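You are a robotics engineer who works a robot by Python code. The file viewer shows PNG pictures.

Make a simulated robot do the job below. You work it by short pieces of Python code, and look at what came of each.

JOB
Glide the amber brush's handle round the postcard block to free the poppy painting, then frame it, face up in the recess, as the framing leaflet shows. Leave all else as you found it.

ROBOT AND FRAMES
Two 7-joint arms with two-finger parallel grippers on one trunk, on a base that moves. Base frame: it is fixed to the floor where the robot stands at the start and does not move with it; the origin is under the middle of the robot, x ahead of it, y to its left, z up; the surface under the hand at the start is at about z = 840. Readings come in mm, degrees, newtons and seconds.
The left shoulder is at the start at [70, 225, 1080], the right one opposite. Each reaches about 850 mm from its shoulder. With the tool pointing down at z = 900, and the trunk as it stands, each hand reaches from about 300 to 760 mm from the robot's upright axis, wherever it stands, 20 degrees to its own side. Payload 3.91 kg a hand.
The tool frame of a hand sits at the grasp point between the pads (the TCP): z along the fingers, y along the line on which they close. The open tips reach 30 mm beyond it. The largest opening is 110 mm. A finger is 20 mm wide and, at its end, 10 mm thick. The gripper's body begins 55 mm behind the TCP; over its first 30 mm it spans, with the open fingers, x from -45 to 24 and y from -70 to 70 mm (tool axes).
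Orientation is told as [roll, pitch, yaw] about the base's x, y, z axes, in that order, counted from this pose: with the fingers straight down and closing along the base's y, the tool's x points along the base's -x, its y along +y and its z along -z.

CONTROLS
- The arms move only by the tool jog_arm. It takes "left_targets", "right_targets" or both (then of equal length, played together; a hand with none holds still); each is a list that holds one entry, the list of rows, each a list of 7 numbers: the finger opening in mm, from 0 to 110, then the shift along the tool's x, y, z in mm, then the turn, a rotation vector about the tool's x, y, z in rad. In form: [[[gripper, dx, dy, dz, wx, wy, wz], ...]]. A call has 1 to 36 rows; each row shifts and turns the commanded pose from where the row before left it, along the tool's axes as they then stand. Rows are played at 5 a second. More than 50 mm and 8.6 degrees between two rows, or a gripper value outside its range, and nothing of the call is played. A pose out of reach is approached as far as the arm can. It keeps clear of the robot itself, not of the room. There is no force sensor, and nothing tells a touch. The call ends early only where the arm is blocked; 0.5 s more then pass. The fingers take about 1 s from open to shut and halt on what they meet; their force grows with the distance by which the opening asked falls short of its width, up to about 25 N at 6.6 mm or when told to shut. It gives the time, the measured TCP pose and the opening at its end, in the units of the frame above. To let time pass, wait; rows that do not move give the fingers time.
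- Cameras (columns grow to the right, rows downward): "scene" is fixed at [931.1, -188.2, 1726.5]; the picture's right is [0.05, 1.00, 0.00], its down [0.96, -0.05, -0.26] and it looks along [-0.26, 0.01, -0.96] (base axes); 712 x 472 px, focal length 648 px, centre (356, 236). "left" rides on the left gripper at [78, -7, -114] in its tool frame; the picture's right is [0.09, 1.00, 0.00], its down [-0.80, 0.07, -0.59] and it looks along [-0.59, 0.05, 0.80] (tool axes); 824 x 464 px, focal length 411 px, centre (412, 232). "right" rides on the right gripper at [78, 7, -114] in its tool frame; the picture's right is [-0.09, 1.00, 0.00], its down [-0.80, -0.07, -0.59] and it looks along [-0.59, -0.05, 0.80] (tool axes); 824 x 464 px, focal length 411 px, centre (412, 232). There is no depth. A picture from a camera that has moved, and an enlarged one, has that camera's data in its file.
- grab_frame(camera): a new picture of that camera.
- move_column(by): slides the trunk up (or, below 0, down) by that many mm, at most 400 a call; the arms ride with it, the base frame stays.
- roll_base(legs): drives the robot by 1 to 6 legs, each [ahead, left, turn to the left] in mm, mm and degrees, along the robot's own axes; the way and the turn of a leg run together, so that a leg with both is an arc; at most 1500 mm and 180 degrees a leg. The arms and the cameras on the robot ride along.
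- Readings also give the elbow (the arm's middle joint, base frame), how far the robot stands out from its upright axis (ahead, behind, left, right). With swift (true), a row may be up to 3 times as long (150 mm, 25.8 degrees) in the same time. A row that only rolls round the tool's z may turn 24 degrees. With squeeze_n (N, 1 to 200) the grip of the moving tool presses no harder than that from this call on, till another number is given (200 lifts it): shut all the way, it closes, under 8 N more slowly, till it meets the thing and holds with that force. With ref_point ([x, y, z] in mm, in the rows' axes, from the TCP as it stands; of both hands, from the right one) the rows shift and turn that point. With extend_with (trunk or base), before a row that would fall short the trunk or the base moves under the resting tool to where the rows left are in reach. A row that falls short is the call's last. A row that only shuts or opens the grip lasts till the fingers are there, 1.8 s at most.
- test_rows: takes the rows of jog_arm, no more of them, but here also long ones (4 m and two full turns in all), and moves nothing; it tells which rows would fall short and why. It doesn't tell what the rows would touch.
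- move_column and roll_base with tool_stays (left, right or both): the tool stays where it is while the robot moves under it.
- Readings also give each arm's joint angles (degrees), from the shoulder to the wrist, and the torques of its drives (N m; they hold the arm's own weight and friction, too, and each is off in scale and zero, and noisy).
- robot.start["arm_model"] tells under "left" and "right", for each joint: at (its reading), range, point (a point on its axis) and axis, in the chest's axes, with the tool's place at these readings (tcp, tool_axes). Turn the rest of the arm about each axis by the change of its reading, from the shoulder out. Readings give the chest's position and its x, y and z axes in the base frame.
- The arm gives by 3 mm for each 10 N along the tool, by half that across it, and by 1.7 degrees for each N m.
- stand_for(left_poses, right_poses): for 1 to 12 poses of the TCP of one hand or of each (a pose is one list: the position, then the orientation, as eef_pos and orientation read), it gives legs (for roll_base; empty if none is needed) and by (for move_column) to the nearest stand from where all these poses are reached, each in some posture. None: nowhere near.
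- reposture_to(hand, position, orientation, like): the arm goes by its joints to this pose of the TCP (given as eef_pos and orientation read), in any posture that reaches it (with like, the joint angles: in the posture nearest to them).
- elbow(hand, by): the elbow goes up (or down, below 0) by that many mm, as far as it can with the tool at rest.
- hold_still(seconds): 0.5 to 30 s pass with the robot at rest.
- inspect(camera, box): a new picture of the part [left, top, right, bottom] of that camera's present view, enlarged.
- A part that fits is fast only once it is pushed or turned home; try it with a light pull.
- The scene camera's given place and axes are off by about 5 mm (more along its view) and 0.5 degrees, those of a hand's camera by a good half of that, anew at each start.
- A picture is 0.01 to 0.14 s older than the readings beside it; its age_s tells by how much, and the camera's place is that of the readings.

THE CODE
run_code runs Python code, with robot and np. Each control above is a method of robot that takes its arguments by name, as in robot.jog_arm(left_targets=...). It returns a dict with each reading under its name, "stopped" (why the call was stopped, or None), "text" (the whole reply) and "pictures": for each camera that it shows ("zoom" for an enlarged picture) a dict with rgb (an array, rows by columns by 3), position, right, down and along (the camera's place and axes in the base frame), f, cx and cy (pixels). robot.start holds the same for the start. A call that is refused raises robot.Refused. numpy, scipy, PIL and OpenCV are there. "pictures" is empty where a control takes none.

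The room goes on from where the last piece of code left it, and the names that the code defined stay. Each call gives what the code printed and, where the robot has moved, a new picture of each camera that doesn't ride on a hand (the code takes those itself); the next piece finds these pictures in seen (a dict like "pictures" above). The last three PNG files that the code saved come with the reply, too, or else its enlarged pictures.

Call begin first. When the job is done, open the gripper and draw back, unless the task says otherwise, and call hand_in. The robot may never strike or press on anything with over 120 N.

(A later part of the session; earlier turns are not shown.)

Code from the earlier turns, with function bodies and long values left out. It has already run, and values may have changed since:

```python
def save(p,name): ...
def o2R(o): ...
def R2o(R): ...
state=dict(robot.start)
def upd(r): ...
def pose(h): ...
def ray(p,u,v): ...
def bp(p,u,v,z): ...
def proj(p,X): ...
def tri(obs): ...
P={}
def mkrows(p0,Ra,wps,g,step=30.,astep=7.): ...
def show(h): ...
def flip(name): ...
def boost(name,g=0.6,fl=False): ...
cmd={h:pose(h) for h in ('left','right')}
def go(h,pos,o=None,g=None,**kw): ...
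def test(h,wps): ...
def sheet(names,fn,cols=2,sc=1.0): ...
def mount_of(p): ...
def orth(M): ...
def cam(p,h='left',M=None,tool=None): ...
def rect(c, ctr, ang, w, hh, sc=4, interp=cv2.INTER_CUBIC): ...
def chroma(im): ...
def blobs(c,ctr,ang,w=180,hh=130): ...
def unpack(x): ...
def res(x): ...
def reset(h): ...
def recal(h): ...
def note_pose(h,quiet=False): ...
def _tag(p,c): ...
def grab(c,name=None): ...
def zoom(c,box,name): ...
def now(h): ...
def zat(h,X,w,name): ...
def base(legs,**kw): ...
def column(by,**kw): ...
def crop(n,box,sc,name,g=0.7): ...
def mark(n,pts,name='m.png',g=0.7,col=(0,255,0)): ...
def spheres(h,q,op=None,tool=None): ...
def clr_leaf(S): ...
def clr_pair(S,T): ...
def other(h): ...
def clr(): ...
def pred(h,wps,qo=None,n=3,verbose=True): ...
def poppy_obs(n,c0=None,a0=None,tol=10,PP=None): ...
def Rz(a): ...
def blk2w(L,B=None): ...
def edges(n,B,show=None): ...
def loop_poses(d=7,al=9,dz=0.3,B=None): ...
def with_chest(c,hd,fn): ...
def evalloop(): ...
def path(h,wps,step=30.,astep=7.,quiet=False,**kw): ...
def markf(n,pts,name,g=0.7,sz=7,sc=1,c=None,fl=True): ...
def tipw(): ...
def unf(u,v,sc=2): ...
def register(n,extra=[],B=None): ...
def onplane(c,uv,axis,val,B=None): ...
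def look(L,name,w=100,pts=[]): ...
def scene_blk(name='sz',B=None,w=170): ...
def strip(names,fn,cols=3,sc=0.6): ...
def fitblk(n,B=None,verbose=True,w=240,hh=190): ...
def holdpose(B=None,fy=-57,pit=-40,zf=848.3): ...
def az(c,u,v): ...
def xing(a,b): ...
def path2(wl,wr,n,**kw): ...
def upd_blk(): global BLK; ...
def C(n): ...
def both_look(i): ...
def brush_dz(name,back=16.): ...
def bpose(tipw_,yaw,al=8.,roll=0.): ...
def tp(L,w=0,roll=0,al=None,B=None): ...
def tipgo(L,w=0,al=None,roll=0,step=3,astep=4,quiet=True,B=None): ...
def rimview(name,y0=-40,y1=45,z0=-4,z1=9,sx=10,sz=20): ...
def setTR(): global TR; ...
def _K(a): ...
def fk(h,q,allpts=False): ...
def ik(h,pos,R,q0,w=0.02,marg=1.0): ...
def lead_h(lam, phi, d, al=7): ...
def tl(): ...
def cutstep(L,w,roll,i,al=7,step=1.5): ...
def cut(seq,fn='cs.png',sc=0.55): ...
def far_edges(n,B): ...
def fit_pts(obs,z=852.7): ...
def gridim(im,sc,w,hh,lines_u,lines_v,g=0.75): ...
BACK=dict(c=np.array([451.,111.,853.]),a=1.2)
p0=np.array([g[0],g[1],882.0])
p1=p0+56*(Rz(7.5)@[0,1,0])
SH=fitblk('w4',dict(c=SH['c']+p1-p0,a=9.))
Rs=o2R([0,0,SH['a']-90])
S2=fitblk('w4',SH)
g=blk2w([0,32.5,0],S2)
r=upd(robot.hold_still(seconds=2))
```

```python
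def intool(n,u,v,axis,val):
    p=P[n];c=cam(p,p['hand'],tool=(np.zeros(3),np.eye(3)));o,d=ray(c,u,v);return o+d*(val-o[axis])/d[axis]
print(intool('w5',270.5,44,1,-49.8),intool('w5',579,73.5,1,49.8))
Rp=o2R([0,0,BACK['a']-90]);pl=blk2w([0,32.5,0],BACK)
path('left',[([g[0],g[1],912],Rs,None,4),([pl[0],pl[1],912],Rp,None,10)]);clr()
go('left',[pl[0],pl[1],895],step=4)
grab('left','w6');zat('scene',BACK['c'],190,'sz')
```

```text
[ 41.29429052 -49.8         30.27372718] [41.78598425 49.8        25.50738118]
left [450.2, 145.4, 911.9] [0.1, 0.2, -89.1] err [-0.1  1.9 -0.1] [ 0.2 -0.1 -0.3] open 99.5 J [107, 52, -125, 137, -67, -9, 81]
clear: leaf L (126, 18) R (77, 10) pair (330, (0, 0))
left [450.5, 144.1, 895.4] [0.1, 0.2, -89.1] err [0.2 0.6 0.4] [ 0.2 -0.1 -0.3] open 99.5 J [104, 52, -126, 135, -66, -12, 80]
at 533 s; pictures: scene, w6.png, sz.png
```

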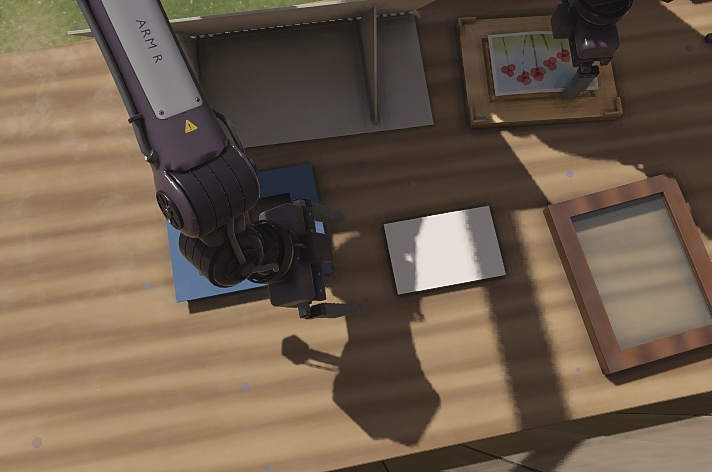

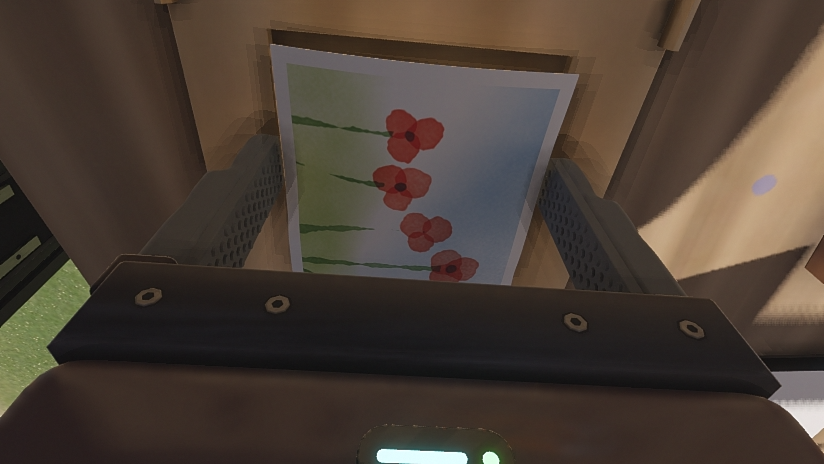

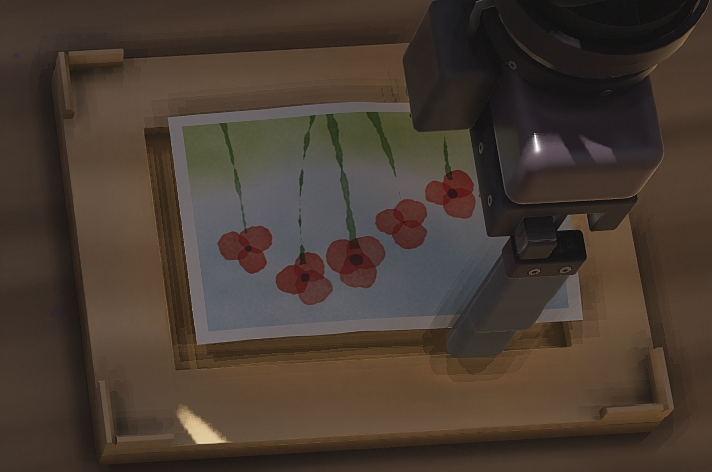

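```python
loc=lambda X,B=None: ((np.array(X)-(BACK if B is None else B)['c'])@Rz((BACK if B is None else B)['a'])).round(1)
c=C('w6');print('recess corners',loc(bp(c,271,30,853)),loc(bp(c,574,57,853)))
for z in(866,868,870):
    print(z,'hand cam',loc(bp(c,271.5,44,z)),loc(bp(c,579,74,z)),'edge pts',loc(bp(c,291,270,z)),loc(bp(c,515,284,z)))
cs=C('sz');print('scene recess',loc(bp(cs,144,128,853)),loc(bp(cs,175,369,853)),loc(bp(cs,570,347,853)))
for z in(866,868,870): print(z,'scene',loc(bp(cs,168,117,z)),loc(bp(cs,198,344.5,z)),loc(bp(cs,582,320,z)))
```

```text
recess corners [-52.7  75.5   0. ] [53.  75.6  0. ]
866 hand cam [-49.1  74.1  13. ] [51.3 73.3 13. ] edge pts [-51.8 -22.7  13. ] [ 52.4 -22.6  13. ]
868 hand cam [-48.5  74.6  15. ] [50.5 73.8 15. ] edge pts [-51.2 -20.9  15. ] [ 51.6 -20.8  15. ]
870 hand cam [-47.9  75.1  17. ] [49.6 74.3 17. ] edge pts [-50.5 -19.   17. ] [ 50.7 -18.9  17. ]
scene recess [-54.5 -77.3   0. ] [ 52. -78.   0.] [53.4 77.4  0. ]
866 scene [-50.8 -70.6  13. ] [ 48.7 -71.3  13. ] [48.7 78.2 13. ]
868 scene [-49.6 -71.2  15. ] [ 49.7 -71.8  15. ] [49.7 77.3 15. ]
870 scene [-48.3 -71.7  17. ] [ 50.7 -72.4  17. ] [50.7 76.4 17. ]
at 533 s; pictures: none, as the robot has not moved
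```

```python
pl2=pl+Rz(BACK['a'])@[-0.7,-2.2,0]
go('left',[pl2[0],pl2[1],888],step=3)
go('left',[pl2[0],pl2[1],883.7],step=1.5)
grab('left','w6');c=C('w6')
zat('scene',BACK['c'],190,'sz');boost('sz',0.7)
```

```text
left [450.1, 142.6, 887.6] [0.1, 0.2, -89.1] err [ 0.4  1.3 -0.4] [ 0.2 -0.1 -0.3] open 99.5 J [102, 51, -127, 134, -65, -13, 80]
left [450.5, 143.0, 884.3] [0.1, 0.2, -89.1] err [0.8 1.7 0.6] [ 0.2 -0.1 -0.3] open 99.4 J [102, 50, -127, 134, -64, -14, 80]
at 535 s; pictures: scene, w6.png, sz.png
```

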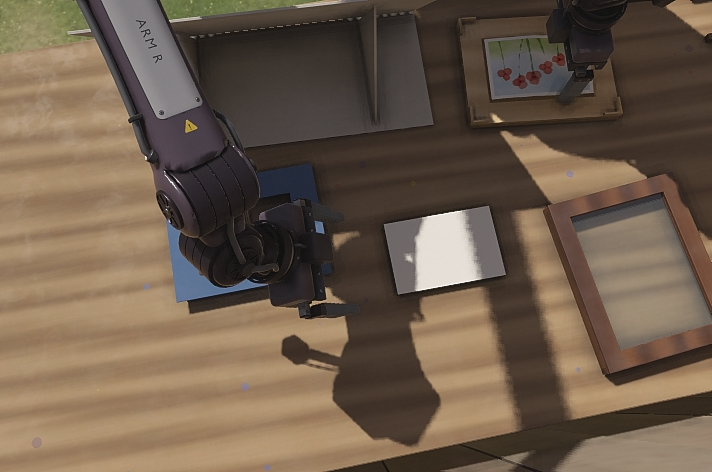

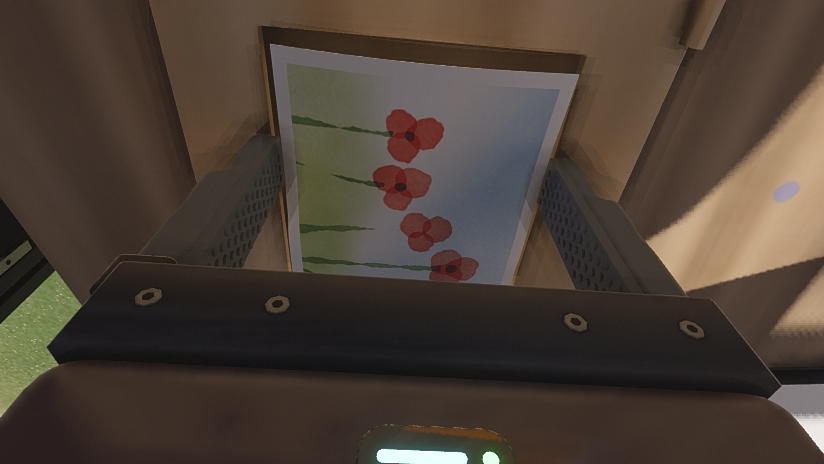

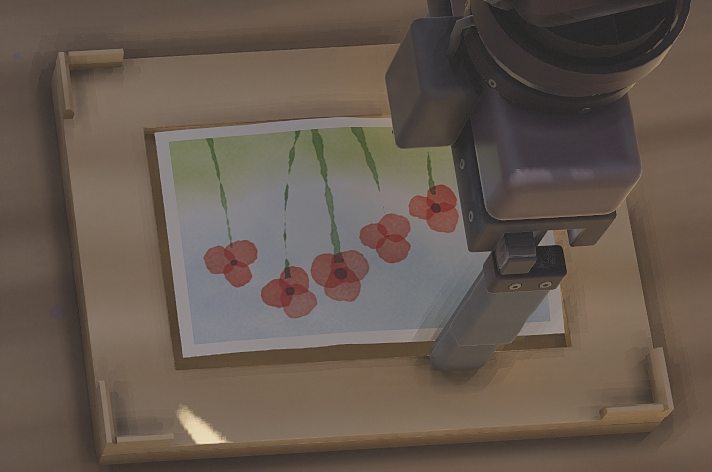

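```python
go('left',cmd['left'][0],g=106);r=upd(robot.hold_still(seconds=1))
go('left',cmd['left'][0]+[0,0,25],step=6)
go('left',[455,150,985],[0,-3,-89],g=110)
grab('left','w7');zat('scene',BACK['c'],190,'sz');boost('sz',0.7)
```

```text
left [450.8, 142.9, 884.2] [0.0, 0.2, -89.1] err [1.1 1.6 0.5] [ 0.2  0.  -0.3] open 106.5 J [102, 50, -127, 134, -64, -13, 80]
left [450.4, 142.6, 908.5] [0.1, 0.1, -89.1] err [ 0.7  1.3 -0.2] [ 0.1 -0.1 -0.3] open 106.5 J [105, 52, -125, 137, -68, -10, 82]
left [455.9, 151.2, 985.5] [0.0, -3.0, -89.1] err [0.9 1.2 0.5] [-0.  -0.  -0.1] open 109.8 J [118, 61, -118, 142, -75, 5, 80]
at 539 s; pictures: scene, w7.png, sz.png
```

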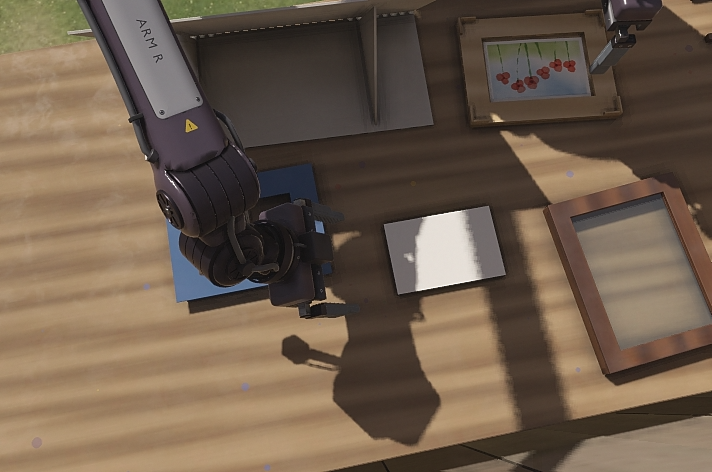

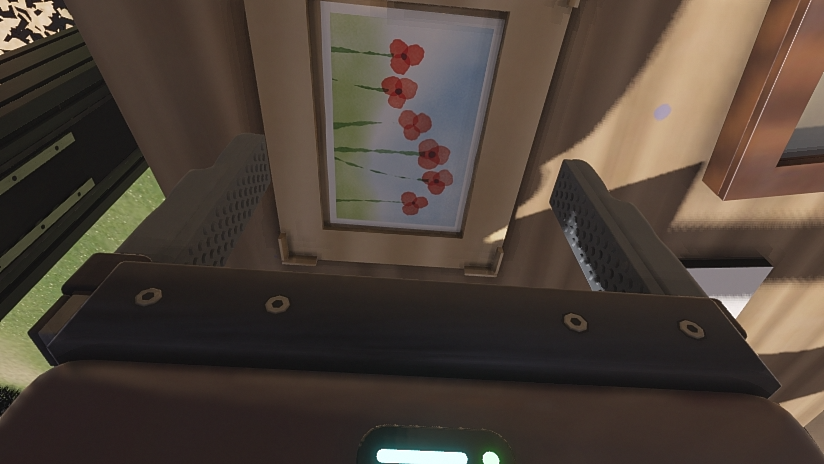

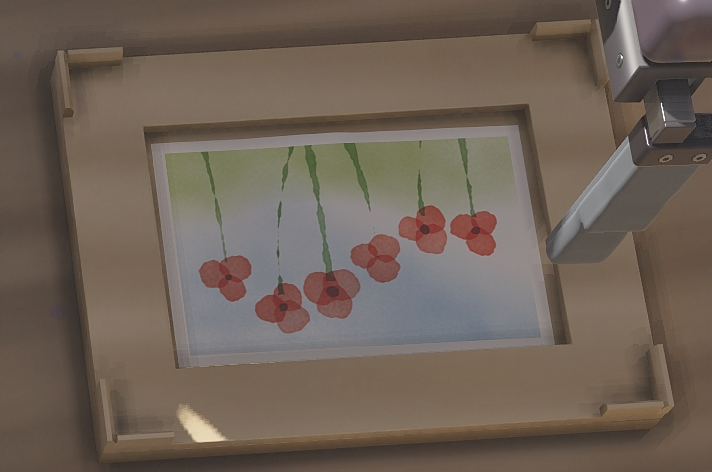

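```python
go('left',[520,250,1020],[0,0,-70],quiet=True)
views=[([760,-230,1000],[0,-10,120]),([720,-330,1090],[0,0,98]),([700,-260,1000],[0,0,190])]
path('right',[([745,-230,1000],o2R([0,-15,100]))]);clr()
wr=[([700,-340,1060],o2R([0,0,98])),([700,-330,1040],o2R([0,-3,188])),([700,-300,960],o2R([0,-12,230])),([690,-260,930],o2R([0,-30,275]))]
pred('right',wr);test('right',wr)
```

```text
right [744.7, -229.4, 1000.0] [0.0, -14.8, 99.9] err [-0.3  0.6  0. ] [-0.2 -0.  -0.1] open 110.1 J [110, 26, -127, 69, -60, 39, 36]
clear: leaf L (239, 21) R (150, 10) pair (330, (0, 0))
[ 700. -340. 1060.] [ 0.  0. 98.] err 0.0 [126, 35, -135, 82, -72, 32, 32] leaf (109, 35) pair (330, (0, 0))
[ 700. -330. 1040.] [   0.   -3. -172.] err 0.0 [128, 28, -146, 82, -62, 39, -52] leaf (117, 25) pair (330, (0, 0))
[ 700. -300.  960.] [   0.  -12. -130.] err 0.0 [115, 17, -146, 75, -62, 36, -90] leaf (139, 21) pair (330, (0, 0))
[ 690. -260.  930.] [  0. -30. -85.] err 0.0 [111, 2, -146, 79, -69, 19, -118] leaf (101, 16) pair (275, (16, 18))
every row is in reach
at 541 s; pictures: scene
```

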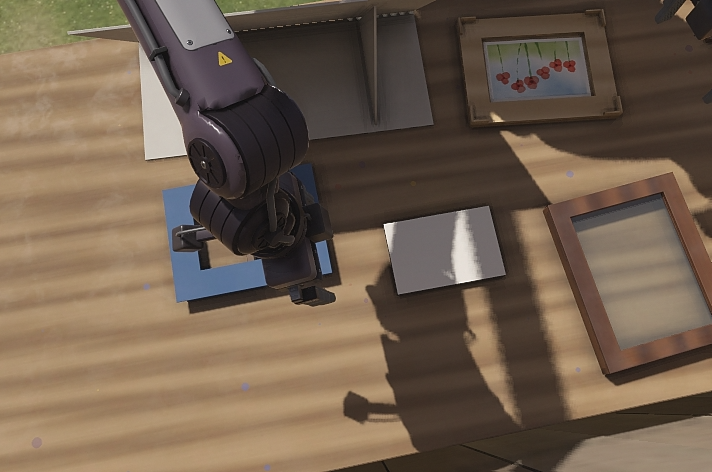

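```python
for i,w in enumerate(wr+[([680,-215,900],o2R([0,-42,277]))]):
    r=path('right',[w]);clr()
    if not r['ok']:break
    grab('right','x%d'%i)
recal('right')
sheet(['x%d'%j for j in range(4)],'cs.png',2,1)
zat('right',[680,-230,852],330,'x5');boost('x5',0.65,True)
import os
for j in range(4): os.remove('x%d.png'%j)
```

```text
right [699.1, -338.8, 1059.0] [0.1, -0.1, 97.9] err [-0.9  1.2 -1. ] [ 0.1  0.1 -0.1] open 110.1 J [125, 37, -133, 82, -74, 30, 31]
clear: leaf L (239, 21) R (104, 35) pair (330, (0, 0))
right [698.6, -329.7, 1040.5] [0.3, -3.1, -172.3] err [-1.4  0.3  0.5] [-0.3  0.1 -0.3] open 110.1 J [125, 32, -138, 81, -70, 34, -56]
clear: leaf L (240, 21) R (142, 21) pair (330, (0, 0))
right [699.1, -299.5, 960.3] [0.0, -11.9, -130.2] err [-0.9  0.5  0.3] [ 0.1 -0.1 -0.2] open 110.1 J [113, 20, -139, 74, -69, 31, -93]
clear: leaf L (239, 21) R (139, 11) pair (330, (0, 0))
right [688.9, -259.4, 931.0] [-0.3, -30.1, -85.3] err [-1.1  0.6  1. ] [-0.1  0.3 -0.5] open 110.1 J [111, 4, -144, 80, -71, 17, -118]
clear: leaf L (240, 21) R (102, 16) pair (274, (18, 16))
right [680.2, -214.4, 900.9] [-0.1, -42.1, -83.0] err [0.2 0.6 0.9] [-0.1  0.1 -0.1] open 110.1 J [102, -12, -147, 69, -78, 17, -115]
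clear: leaf L (239, 21) R (61, 12) pair (207, (23, 16))
recal right [-0.39  0.51  0.24 -0.12  0.07 -0.17] 9
at 551 s; pictures: scene, x4.png, cs.png, x5.png
```

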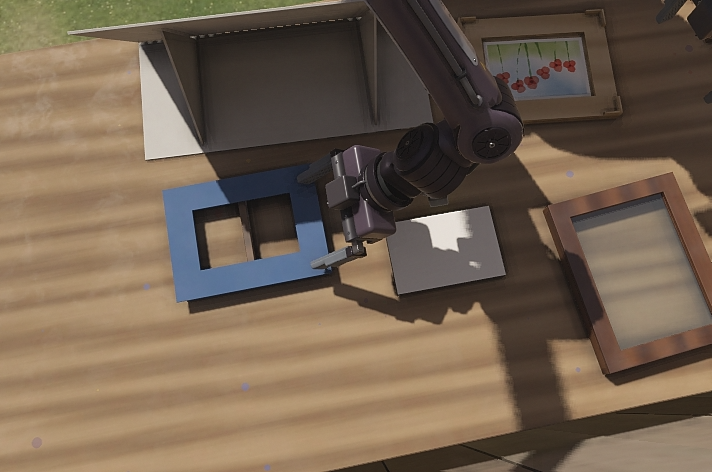

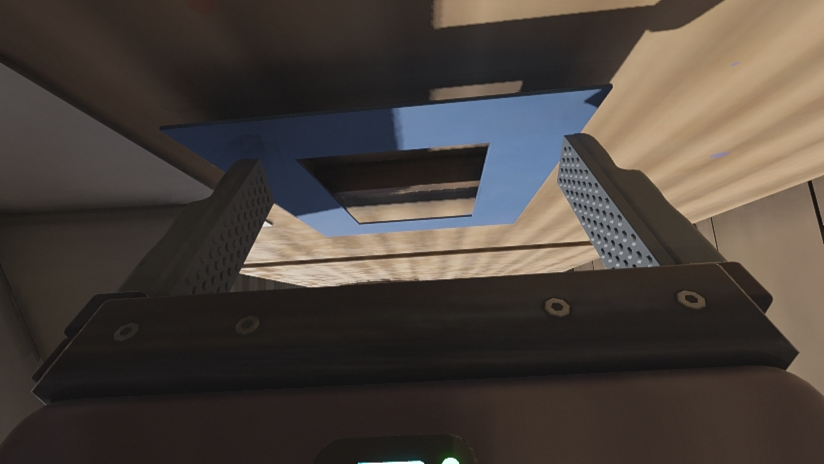

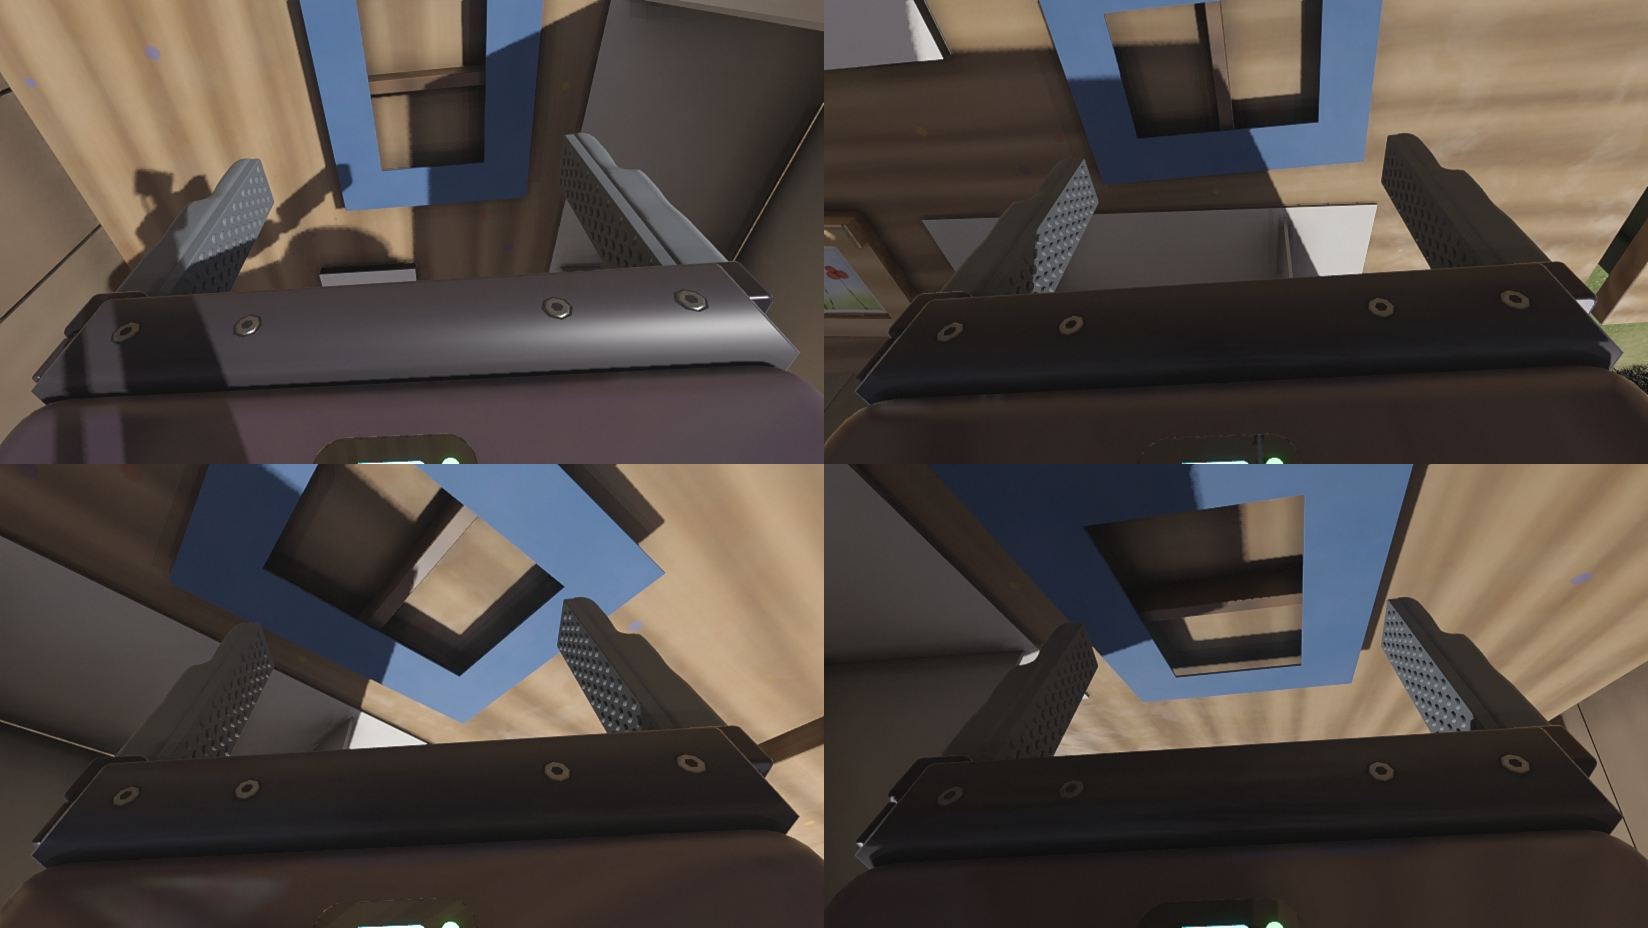

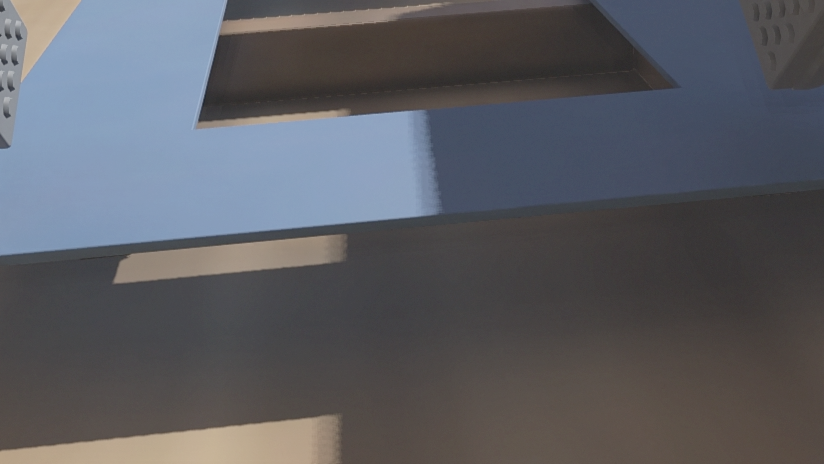

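```python
mo={'nl':[('x0',526,195),('x1',1106-824,184),('x2',170,580-464),('x4',160,128)],'fl':[('x0',345,211),('x4',611,88)],'nr':[('x1',1363-824,162),('x2',463,722-464),('x3',1143-824,701-464),('x4',328,236)],'fr':[('x2',664,573-464),('x3',1351-824,683-464),('x4',515,223)],
'wnl':[('x0',484,162),('x1',1138-824,138),('x2',264,568-464),('x3',1085-824,527-464),('x4',298,160)],'wfl':[('x0',383,170),('x1',1105-824,14),('x3',1304-824,496-464),('x4',490,143)],'wnr':[('x1',1318-824,122),('x2',460,675-464),('x3',1176-824,677-464),('x4',359,223)],'wfr':[('x2',564,587-464),('x3',1301-824,665-464),('x4',472,215)]}
MT={}
for k,v in mo.items():
    MT[k],e=tri([(C(n),u,w) for n,u,w in v]);print(k,MT[k].round(1),e)
print([np.linalg.norm(MT[a]-MT[b]).round(1) for a,b in[('nl','nr'),('fl','fr'),('nl','fl'),('nr','fr'),('wnl','wnr'),('wfl','wfr'),('wnl','wfl'),('wnr','wfr')]])
zm=np.mean([v[2] for v in MT.values()]);print(zm)
MAT=fit_pts([(n,u,w,L) for k,L in dict(nl=(-81,106),fl=(81,106),nr=(-81,-106),fr=(81,-106),wnl=(-44,69),wfl=(44,69),wnr=(-44,-69),wfr=(44,-69)).items() for n,u,w in mo[k] if n!='x4'],zm)
go('right',[700,-230,960],[0,-20,275]);
```

```text
nl [ 591.6 -230.1  860.4] [[1.7, 0.9], [-0.0, -1.8], [0.4, 0.5], [1.2, 0.0]]
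fl [ 750.8 -207.7  861.5] [[1.9, -0.9], [6.0, 0.7]]
nr [ 622.  -435.   861.9] [[0.1, -0.8], [0.1, 0.1], [-0.5, -0.1], [-0.2, 0.4]]
fr [ 778.4 -412.   862.5] [[0.7, -0.4], [-0.5, -0.6], [0.0, 0.5]]
wnl [ 634.3 -261.   862.2] [[1.3, 0.8], [0.5, -0.9], [0.4, -0.5], [-0.0, -0.5], [0.6, 0.7]]
wfl [ 717.8 -249.1  861.9] [[1.2, 0.7], [1.0, -1.4], [0.3, -0.6], [0.4, 0.5]]
wnr [ 652.5 -394.3  861.4] [[0.7, 0.1], [-0.7, 0.2], [-0.7, -1.2], [1.2, 0.8]]
wfr [ 736.8 -382.6  861.5] [[0.8, -0.4], [-0.9, -0.9], [0.2, 0.8]]
[np.float64(207.2), np.float64(206.2), np.float64(160.8), np.float64(158.0), np.float64(134.6), np.float64(134.9), np.float64(84.4), np.float64(85.2)]
861.6696160553552
fit [ 686.06 -321.86] a 8.02 scale 0.9783 res [4.36 2.07 2.41 1.51 3.   3.21 2.9  4.07 1.62 3.02 0.8  1.57 2.4  2.5
 3.19 3.07 2.63 2.22 0.98 3.26 1.76]
right [699.8, -230.2, 960.9] [-0.1, -19.9, -84.8] err [-0.2 -0.2  0.9] [0.1 0.1 0.2] open 110.1 J [114, 8, -138, 80, -69, 21, -122]
at 553 s; pictures: scene
```

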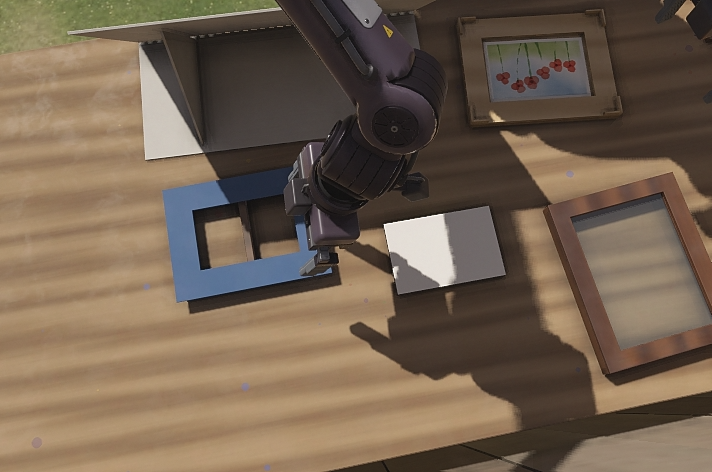

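```python
MAT=fit_pts([(n,u,w,L) for k,L in dict(nl=(-79,104),fl=(79,104),nr=(-79,-104),fr=(79,-104),wnl=(-42.5,67.5),wfl=(42.5,67.5),wnr=(-42.5,-67.5),wfr=(42.5,-67.5)).items() for n,u,w in mo[k] if n!='x4'],861.8)
path('right',[([720,-280,1060],o2R([0,-5,200])),([700,-360,1170],o2R([0,-5,120])),([680,-400,1220],o2R([0,-10,70]))]);clr()
gm=blk2w([0,85.75,0],MAT);pm=blk2w([0,85.75,0],BACK)
def evalmat(yaw0):
    q=np.array([110,20,-125,80,-65,20,160+yaw0]);out=[]
    for p,y in [([gm[0],gm[1],887],MAT['a']),([gm[0],gm[1],930],MAT['a']),([690,150,930],MAT['a']),([pm[0],pm[1],930],1.2),([pm[0],pm[1],883],1.2)]:
        q,e=ik('left',np.array(p),o2R([0,0,y+yaw0]),q);out.append((round(e,1),q.round().astype(int).tolist(),clr_leaf(spheres('left',q,40))[0]))
    for o in out: print('   ',o)
for c in([200,-230,1240],[180,-180,1240]):
    for y0 in(0,-180):
        print(c,y0);with_chest(c,0,lambda:evalmat(y0))
```

```text
fit [ 685.66 -321.79] a 8.04 scale 0.9997 res [2.05 2.15 0.15 3.36 1.04 0.82 0.53 1.18 1.34 1.36 0.99 0.58 0.77 0.87
 1.49 0.67 0.94 0.39 0.81 0.83 0.68]
right [680.1, -400.8, 1221.0] [0.2, -10.1, 69.9] err [ 0.1 -0.8  1. ] [ 0.2  0.2 -0.1] open 110.1 J [146, 36, -146, 72, -84, 52, 39]
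clear: leaf L (240, 21) R (133, 32) pair (330, (0, 0))
[200, -230, 1240] 0
    (np.float64(0.0), [90, 7, -108, 80, -73, 3, 171], 84)
    (np.float64(0.0), [92, 9, -101, 82, -79, 3, 171], 75)
    (np.float64(0.0), [97, 61, -109, 88, -77, 4, 125], 192)
    (np.float64(0.0), [93, 111, -103, 130, -83, -7, 110], 176)
    (np.float64(0.0), [89, 108, -111, 126, -73, -12, 107], 180)
[200, -230, 1240] -180
    (np.float64(0.0), [98, 4, -120, 83, -62, 12, -3], 92)
    (np.float64(0.0), [103, 6, -117, 86, -66, 15, -2], 105)
    (np.float64(0.0), [117, 54, -139, 91, -63, 15, -49], 194)
    (np.float64(0.0), [93, 111, -103, 130, -83, -7, -70], 174)
    (np.float64(0.0), [89, 108, -111, 126, -73, -12, -73], 178)
[180, -180, 1240] 0
    (np.float64(0.0), [92, -5, -113, 67, -69, 11, 171], 90)
    (np.float64(0.0), [96, -3, -109, 69, -74, 12, 171], 75)
    (np.float64(0.0), [105, 51, -121, 88, -71, 10, 134], 202)
    (np.float64(0.0), [95, 101, -106, 134, -83, -8, 123], 176)
    (np.float64(0.0), [90, 99, -113, 129, -73, -14, 120], 180)
[180, -180, 1240] -180
    (np.float64(0.0), [96, -6, -120, 69, -63, 17, -5], 86)
    (np.float64(0.0), [101, -5, -117, 72, -67, 19, -4], 100)
    (np.float64(0.0), [115, 46, -137, 90, -61, 17, -41], 208)
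    (np.float64(0.0), [95, 101, -106, 134, -83, -8, -57], 174)
    (np.float64(0.0), [90, 99, -113, 129, -73, -14, -60], 178)
at 560 s; pictures: scene
```

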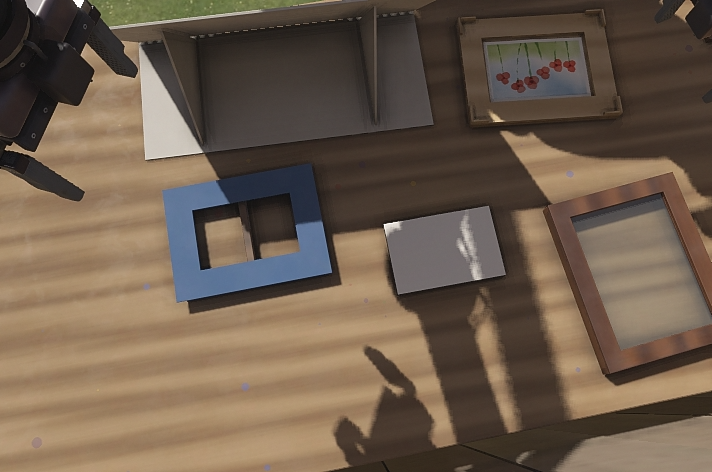

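```python
base([[47,-145,0]]);clr()
Rm=o2R([0,0,MAT['a']-180])
wl=[([680,0,1000],o2R([0,0,-130])),([gm[0]+10,gm[1],980],Rm,60),([gm[0],gm[1],905],Rm,56)]
pred('left',wl);r=test('left',wl+[([gm[0],gm[1],887],Rm),([gm[0],gm[1],930],Rm),([690,150,930],Rm),([pm[0],pm[1],930],o2R([0,0,-178.8])),([pm[0],pm[1],883],o2R([0,0,-178.8]))])
if 'every row' in r['text']:
    path('left',wl[:1]);path('left',wl[1:2]);clr();grab('left','y0');path('left',wl[2:],step=15);clr();recal('left');grab('left','y1')
    pts=[blk2w([x,y,0],MAT) for x,y in[(-79,104),(79,104),(-42.5,67.5),(42.5,67.5),(0,104),(0,67.5),(-42.5,-67.5),(42.5,-67.5)]]
    mark('y0',pts,'y0.png');mark('y1',pts,'y1.png')
```

```text
base None [191.9, -194.3, -0.5] [566.1, 103.9, 1019.3] [727.5, -546.5, 1219.8]
clear: leaf L (102, 21) R (170, 32) pair (330, (0, 0))
[ 680.    0. 1000.] [   0.    0. -130.] err 0.0 [120, 37, -126, 103, -68, 19, 22] leaf (97, 21) pair (330, (0, 0))
[ 684. -237.  980.] [   0.    0. -172.] err 0.0 [113, -3, -122, 80, -61, 28, 2] leaf (126, 17) pair (205, (18, 32))
[ 674. -237.  905.] [   0.    0. -172.] err 0.0 [105, -4, -125, 79, -56, 21, 4] leaf (86, 17) pair (209, (18, 32))
every row is in reach
left [680.0, 0.0, 1000.0] [0.0, 0.1, -129.6] err [0. 0. 0.] [ 0.1 -0.1  0.4] open 109.8 J [119, 38, -125, 103, -69, 18, 23]
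left [685.1, -235.3, 980.7] [-0.1, -0.1, -171.7] err [1.4 1.6 0.7] [0.1 0.1 0.3] open 59.6 J [113, -2, -121, 81, -62, 27, 2]
clear: leaf L (126, 17) R (169, 32) pair (204, (18, 32))
left [672.6, -234.8, 905.5] [0.0, 0.0, -171.8] err [-1.1  2.1  0.5] [0.  0.  0.2] open 55.8 J [104, -3, -124, 80, -58, 19, 3]
clear: leaf L (85, 17) R (169, 32) pair (224, (18, 32))
recal left [0.09 0.92 0.3  0.04 0.01 0.2 ] 4
at 569 s; pictures: scene, y0.png, y1.png
```

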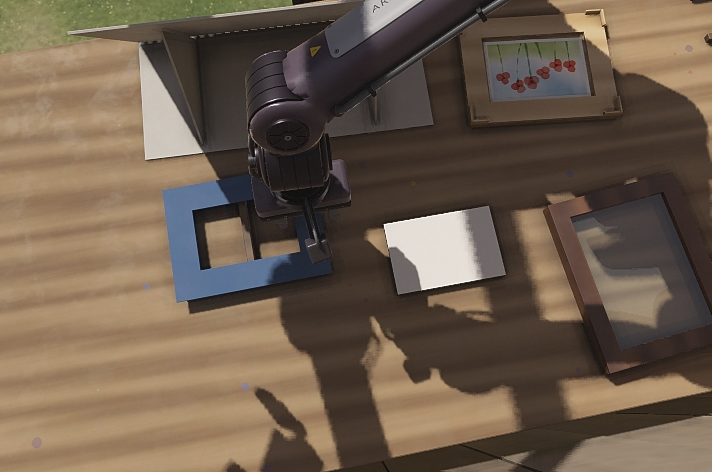

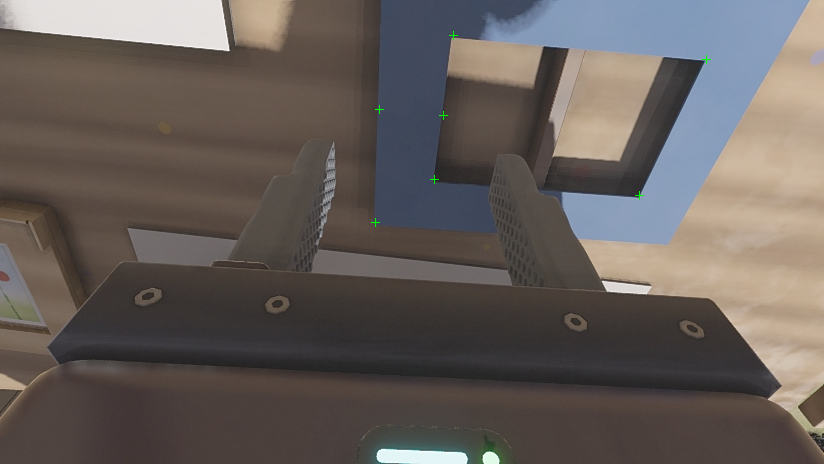

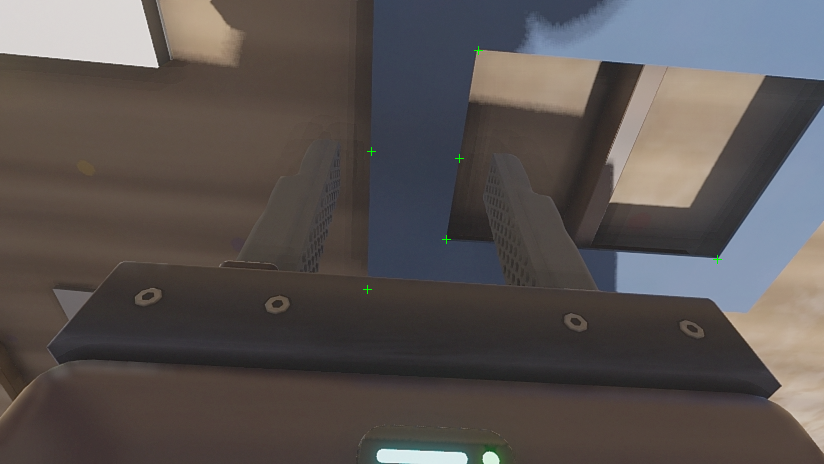

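```python
go('left',[gm[0],gm[1],887.0],Rm,g=50,step=5)
go('left',cmd['left'][0],g=0,squeeze_n=12);r=upd(robot.hold_still(seconds=0.7));print(r['left_opening'])
grab('left','y2')
go('left',[gm[0],gm[1],893],step=1.5)
go('left',[gm[0],gm[1],912],step=4);r=upd(robot.hold_still(seconds=1));print(r['left_opening'])
grab('left','y3')
```

```text
left [673.6, -237.1, 886.2] [-0.1, -0.1, -171.7] err [-0.1 -0.2 -0.8] [0.1 0.1 0.3] open 49.8 J [102, -4, -125, 78, -57, 18, 3]
left [673.4, -237.2, 886.7] [0.0, 0.2, -171.9] err [-0.3 -0.3 -0.3] [ 0.  -0.2  0.1] open 36.2 J [102, -4, -125, 79, -57, 18, 3]
36.2
left [674.0, -237.0, 893.3] [0.0, 0.2, -171.9] err [ 0.3 -0.1  0.3] [ 0.  -0.2  0.1] open 36.2 J [103, -4, -124, 79, -57, 18, 3]
left [674.6, -236.2, 913.2] [0.0, 0.2, -171.9] err [0.9 0.7 1.2] [ 0.  -0.2  0.1] open 36.2 J [105, -3, -123, 81, -59, 19, 3]
36.2
at 575 s; pictures: scene, y2.png, y3.png
```

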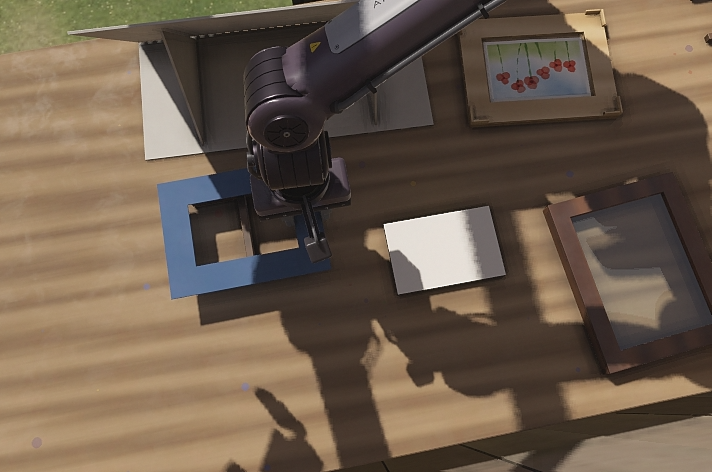

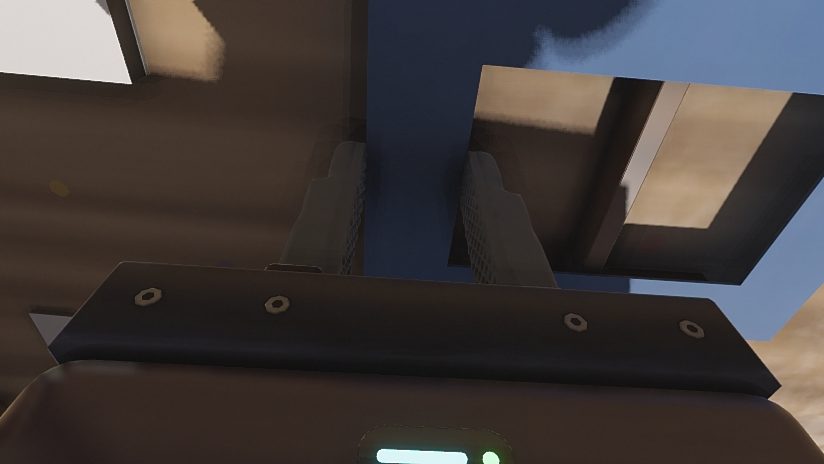

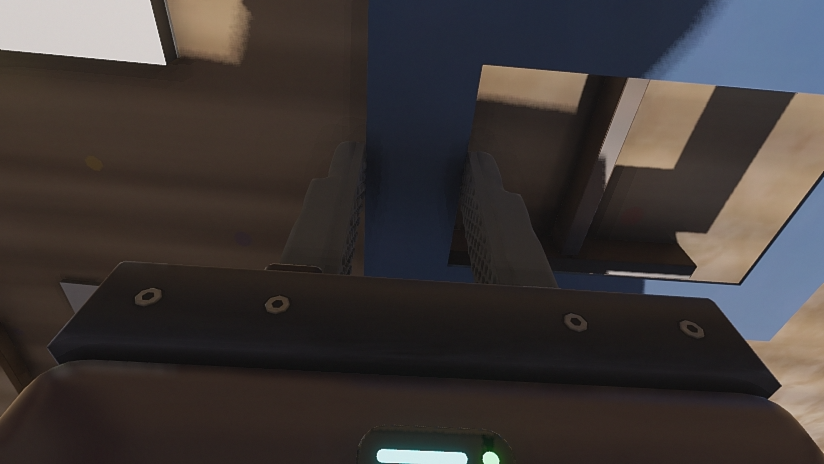

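```python
Rp=o2R([0,0,BACK['a']-180])
path('left',[([gm[0]+10,gm[1],925],Rm,None,8),([690,150,925],Rm,None,18)]);clr()
path('left',[([620,195,925],Rp,None,15),([pm[0],pm[1],925],Rp,None,15)]);clr()
go('left',[pm[0],pm[1],897],step=6);clr()
grab('left','y4');zat('scene',BACK['c'],200,'sz');boost('sz',0.7)
```

```text
left [689.9, 151.6, 925.5] [0.0, 0.1, -171.9] err [-0.1  1.6  0.5] [ 0.  -0.1  0.1] open 36.2 J [108, 55, -126, 93, -68, 9, -45]
clear: leaf L (211, 1) R (170, 32) pair (330, (0, 0))
left [448.4, 197.0, 925.3] [0.0, 0.2, -178.8] err [-0.8  0.3  0.3] [ 0.  -0.2  0. ] open 36.2 J [94, 107, -106, 135, -81, -10, -61]
clear: leaf L (174, 25) R (170, 32) pair (330, (0, 0))
left [448.9, 197.6, 895.9] [0.0, 0.1, -178.8] err [-0.3  0.9 -1.1] [ 0.  -0.1  0. ] open 36.2 J [86, 105, -107, 132, -74, -13, -63]
clear: leaf L (177, 25) R (169, 32) pair (330, (0, 0))
at 587 s; pictures: scene, y4.png, sz.png
```

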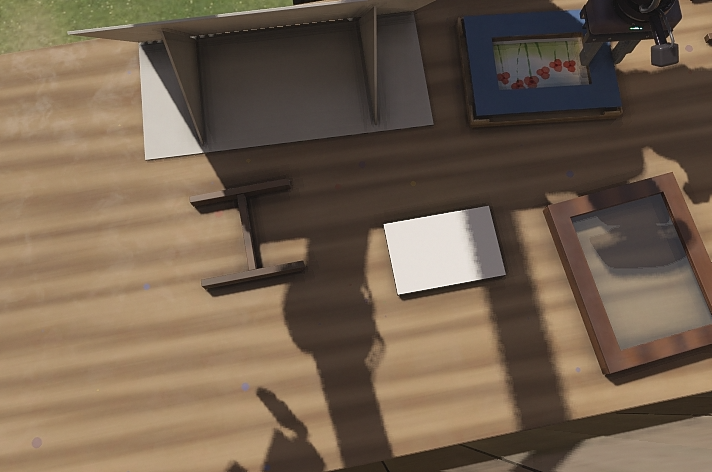

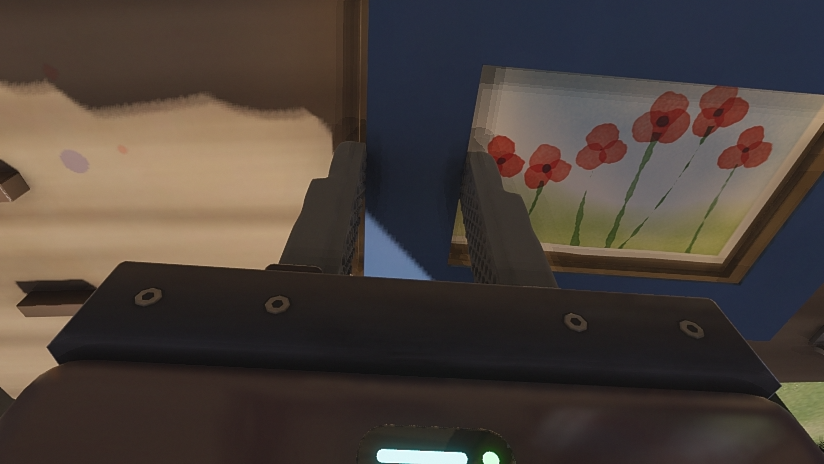

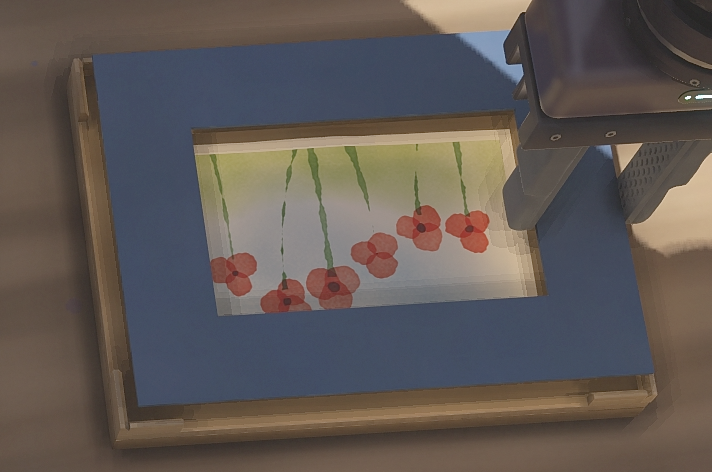

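```python
cs=C('sz')
zm=897-30+5.0
ms=fit_pts([('sz',92,55.5,(-79,-104)),('sz',138,406,(79,-104)),('sz',654,374,(79,104)),('sz',191,128,(-42.5,-67.5)),('sz',218,316,(42.5,-67.5)),('sz',547,295.5,(42.5,67.5))],zm)
zat('scene',BACK['c'],190,'sz190')
bs=fit_pts([('sz190',144,127,(-53,-78)),('sz190',526,104,(-53,78)),('sz190',570,344,(53,78)),('sz190',175,368,(53,-78))],853)
print(loc(ms['c'],bs),ms['a']-bs['a'])
c=C('y4');print('hand cam window',[loc(bp(c,u,v,zm)) for u,v in[(483,65),(448,265),(741,284)]],'painting corner',loc(bp(c,719,264,848.7)))
```

```text
fit [451.17 111.25] a 0.95 scale 1.0078 res [1.67 1.28 1.18 1.05 0.51 0.11]
fit [449.53 110.96] a 1.02 scale 0.9984 res [0.66 0.68 0.44 0.35]
[ 1.6  0.3 19. ] -0.0699562622177674
hand cam window [array([41.9, 67.4, 19. ]), array([-42.6,  67.1,  19. ]), array([-42.6, -67.5,  19. ])] painting corner [-50.2 -75.7  -4.3]
at 587 s; pictures: sz190.png
```

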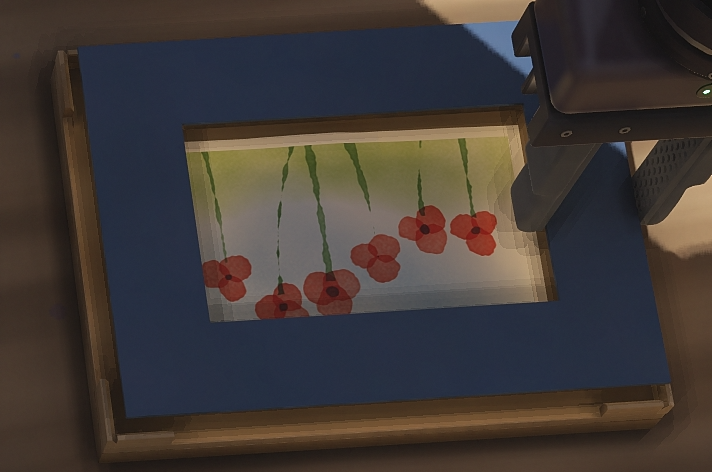

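```python
import inspect as _i
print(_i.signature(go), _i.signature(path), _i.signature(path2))
print(cmd['left'][0], R2o(cmd['left'][1]))
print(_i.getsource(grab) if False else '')
grab('left','l0'); grab('scene','s0')
print(state.keys() if isinstance(state,dict) else state)
```

```text
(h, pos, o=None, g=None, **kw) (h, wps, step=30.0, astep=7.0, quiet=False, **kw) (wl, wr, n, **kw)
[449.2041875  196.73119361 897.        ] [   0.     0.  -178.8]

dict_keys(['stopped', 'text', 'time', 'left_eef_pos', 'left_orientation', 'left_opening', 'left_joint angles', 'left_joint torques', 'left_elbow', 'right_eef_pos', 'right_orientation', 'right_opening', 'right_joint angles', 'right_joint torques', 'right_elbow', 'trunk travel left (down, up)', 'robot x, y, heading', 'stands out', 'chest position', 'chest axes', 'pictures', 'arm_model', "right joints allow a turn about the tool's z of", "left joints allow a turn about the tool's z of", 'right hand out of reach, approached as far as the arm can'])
at 587 s; pictures: l0.png, s0.png
```

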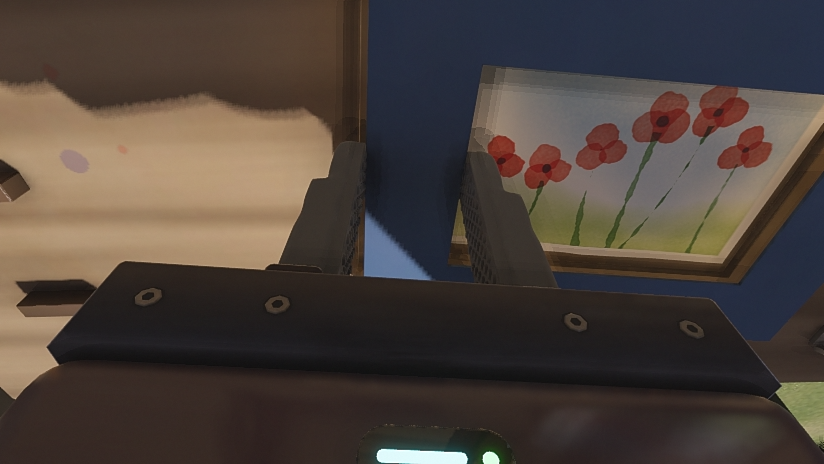

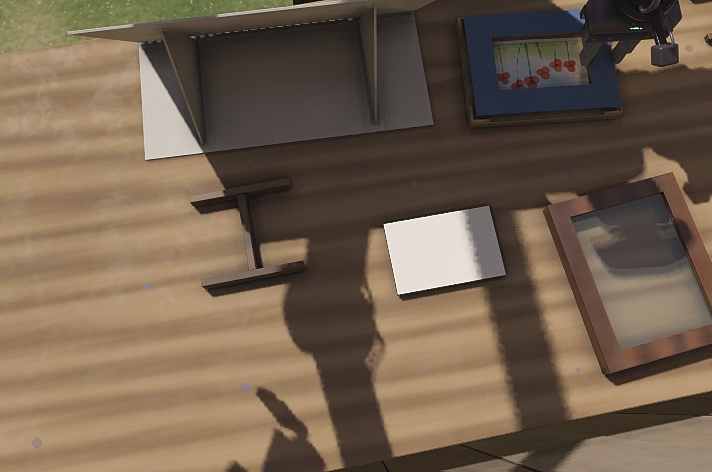

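```python
pm=np.array([448.4,196.7])
r=path('left',[([pm[0],pm[1],897],Rp),([pm[0],pm[1],889],Rp,None,2.5)])
print(r['ok'], state['left_eef_pos'], state['left_orientation'], state['left_opening'])
grab('left','l1')
zat('scene',[451,111,855],150,'z1')
```

```text
left [447.6, 197.6, 887.7] [-0.1, 0.2, -178.8] err [-0.8  0.9 -1.3] [ 0.1 -0.2  0. ] open 36.2 J [85, 104, -108, 132, -72, -14, -64]
True [447.6, 197.6, 887.7] [-0.1, 0.2, -178.8] 36.2
at 588 s; pictures: scene, l1.png, z1.png
```

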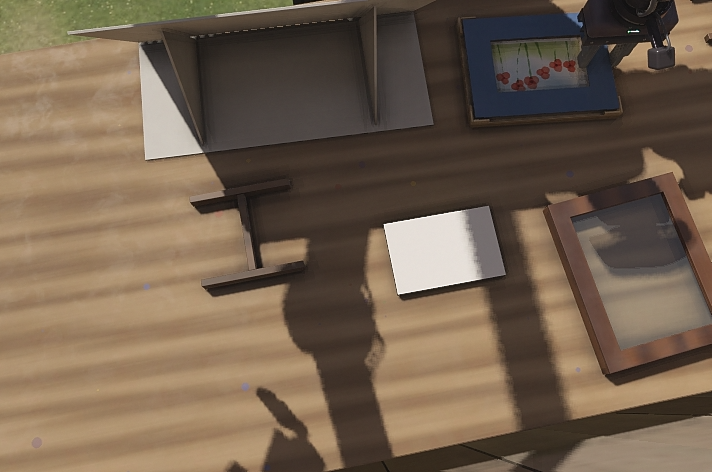

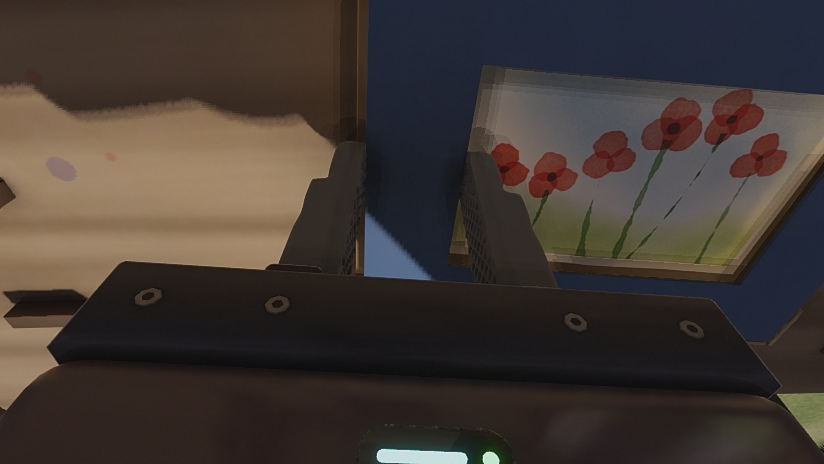

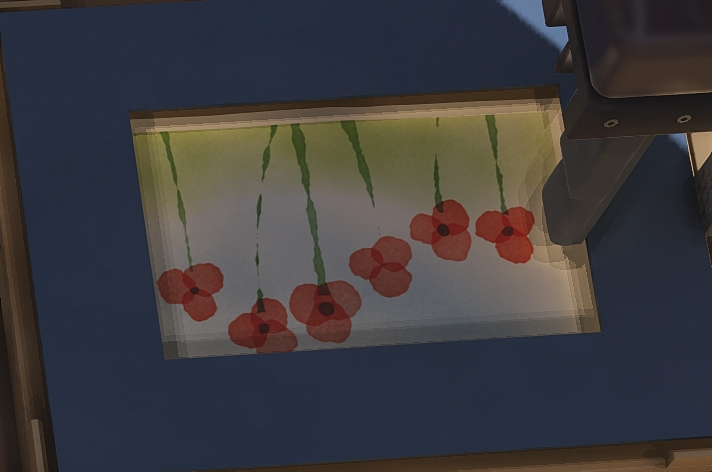

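```python
c=C('z1')
import PIL.Image as I
zoom('scene',[445,5,635,131],'z2')
zat('scene',[535,5,857],30,'z3')
zat('scene',[535,217,857],30,'z4')
```

```text
at 588 s; pictures: z2.png, z3.png, z4.png
```

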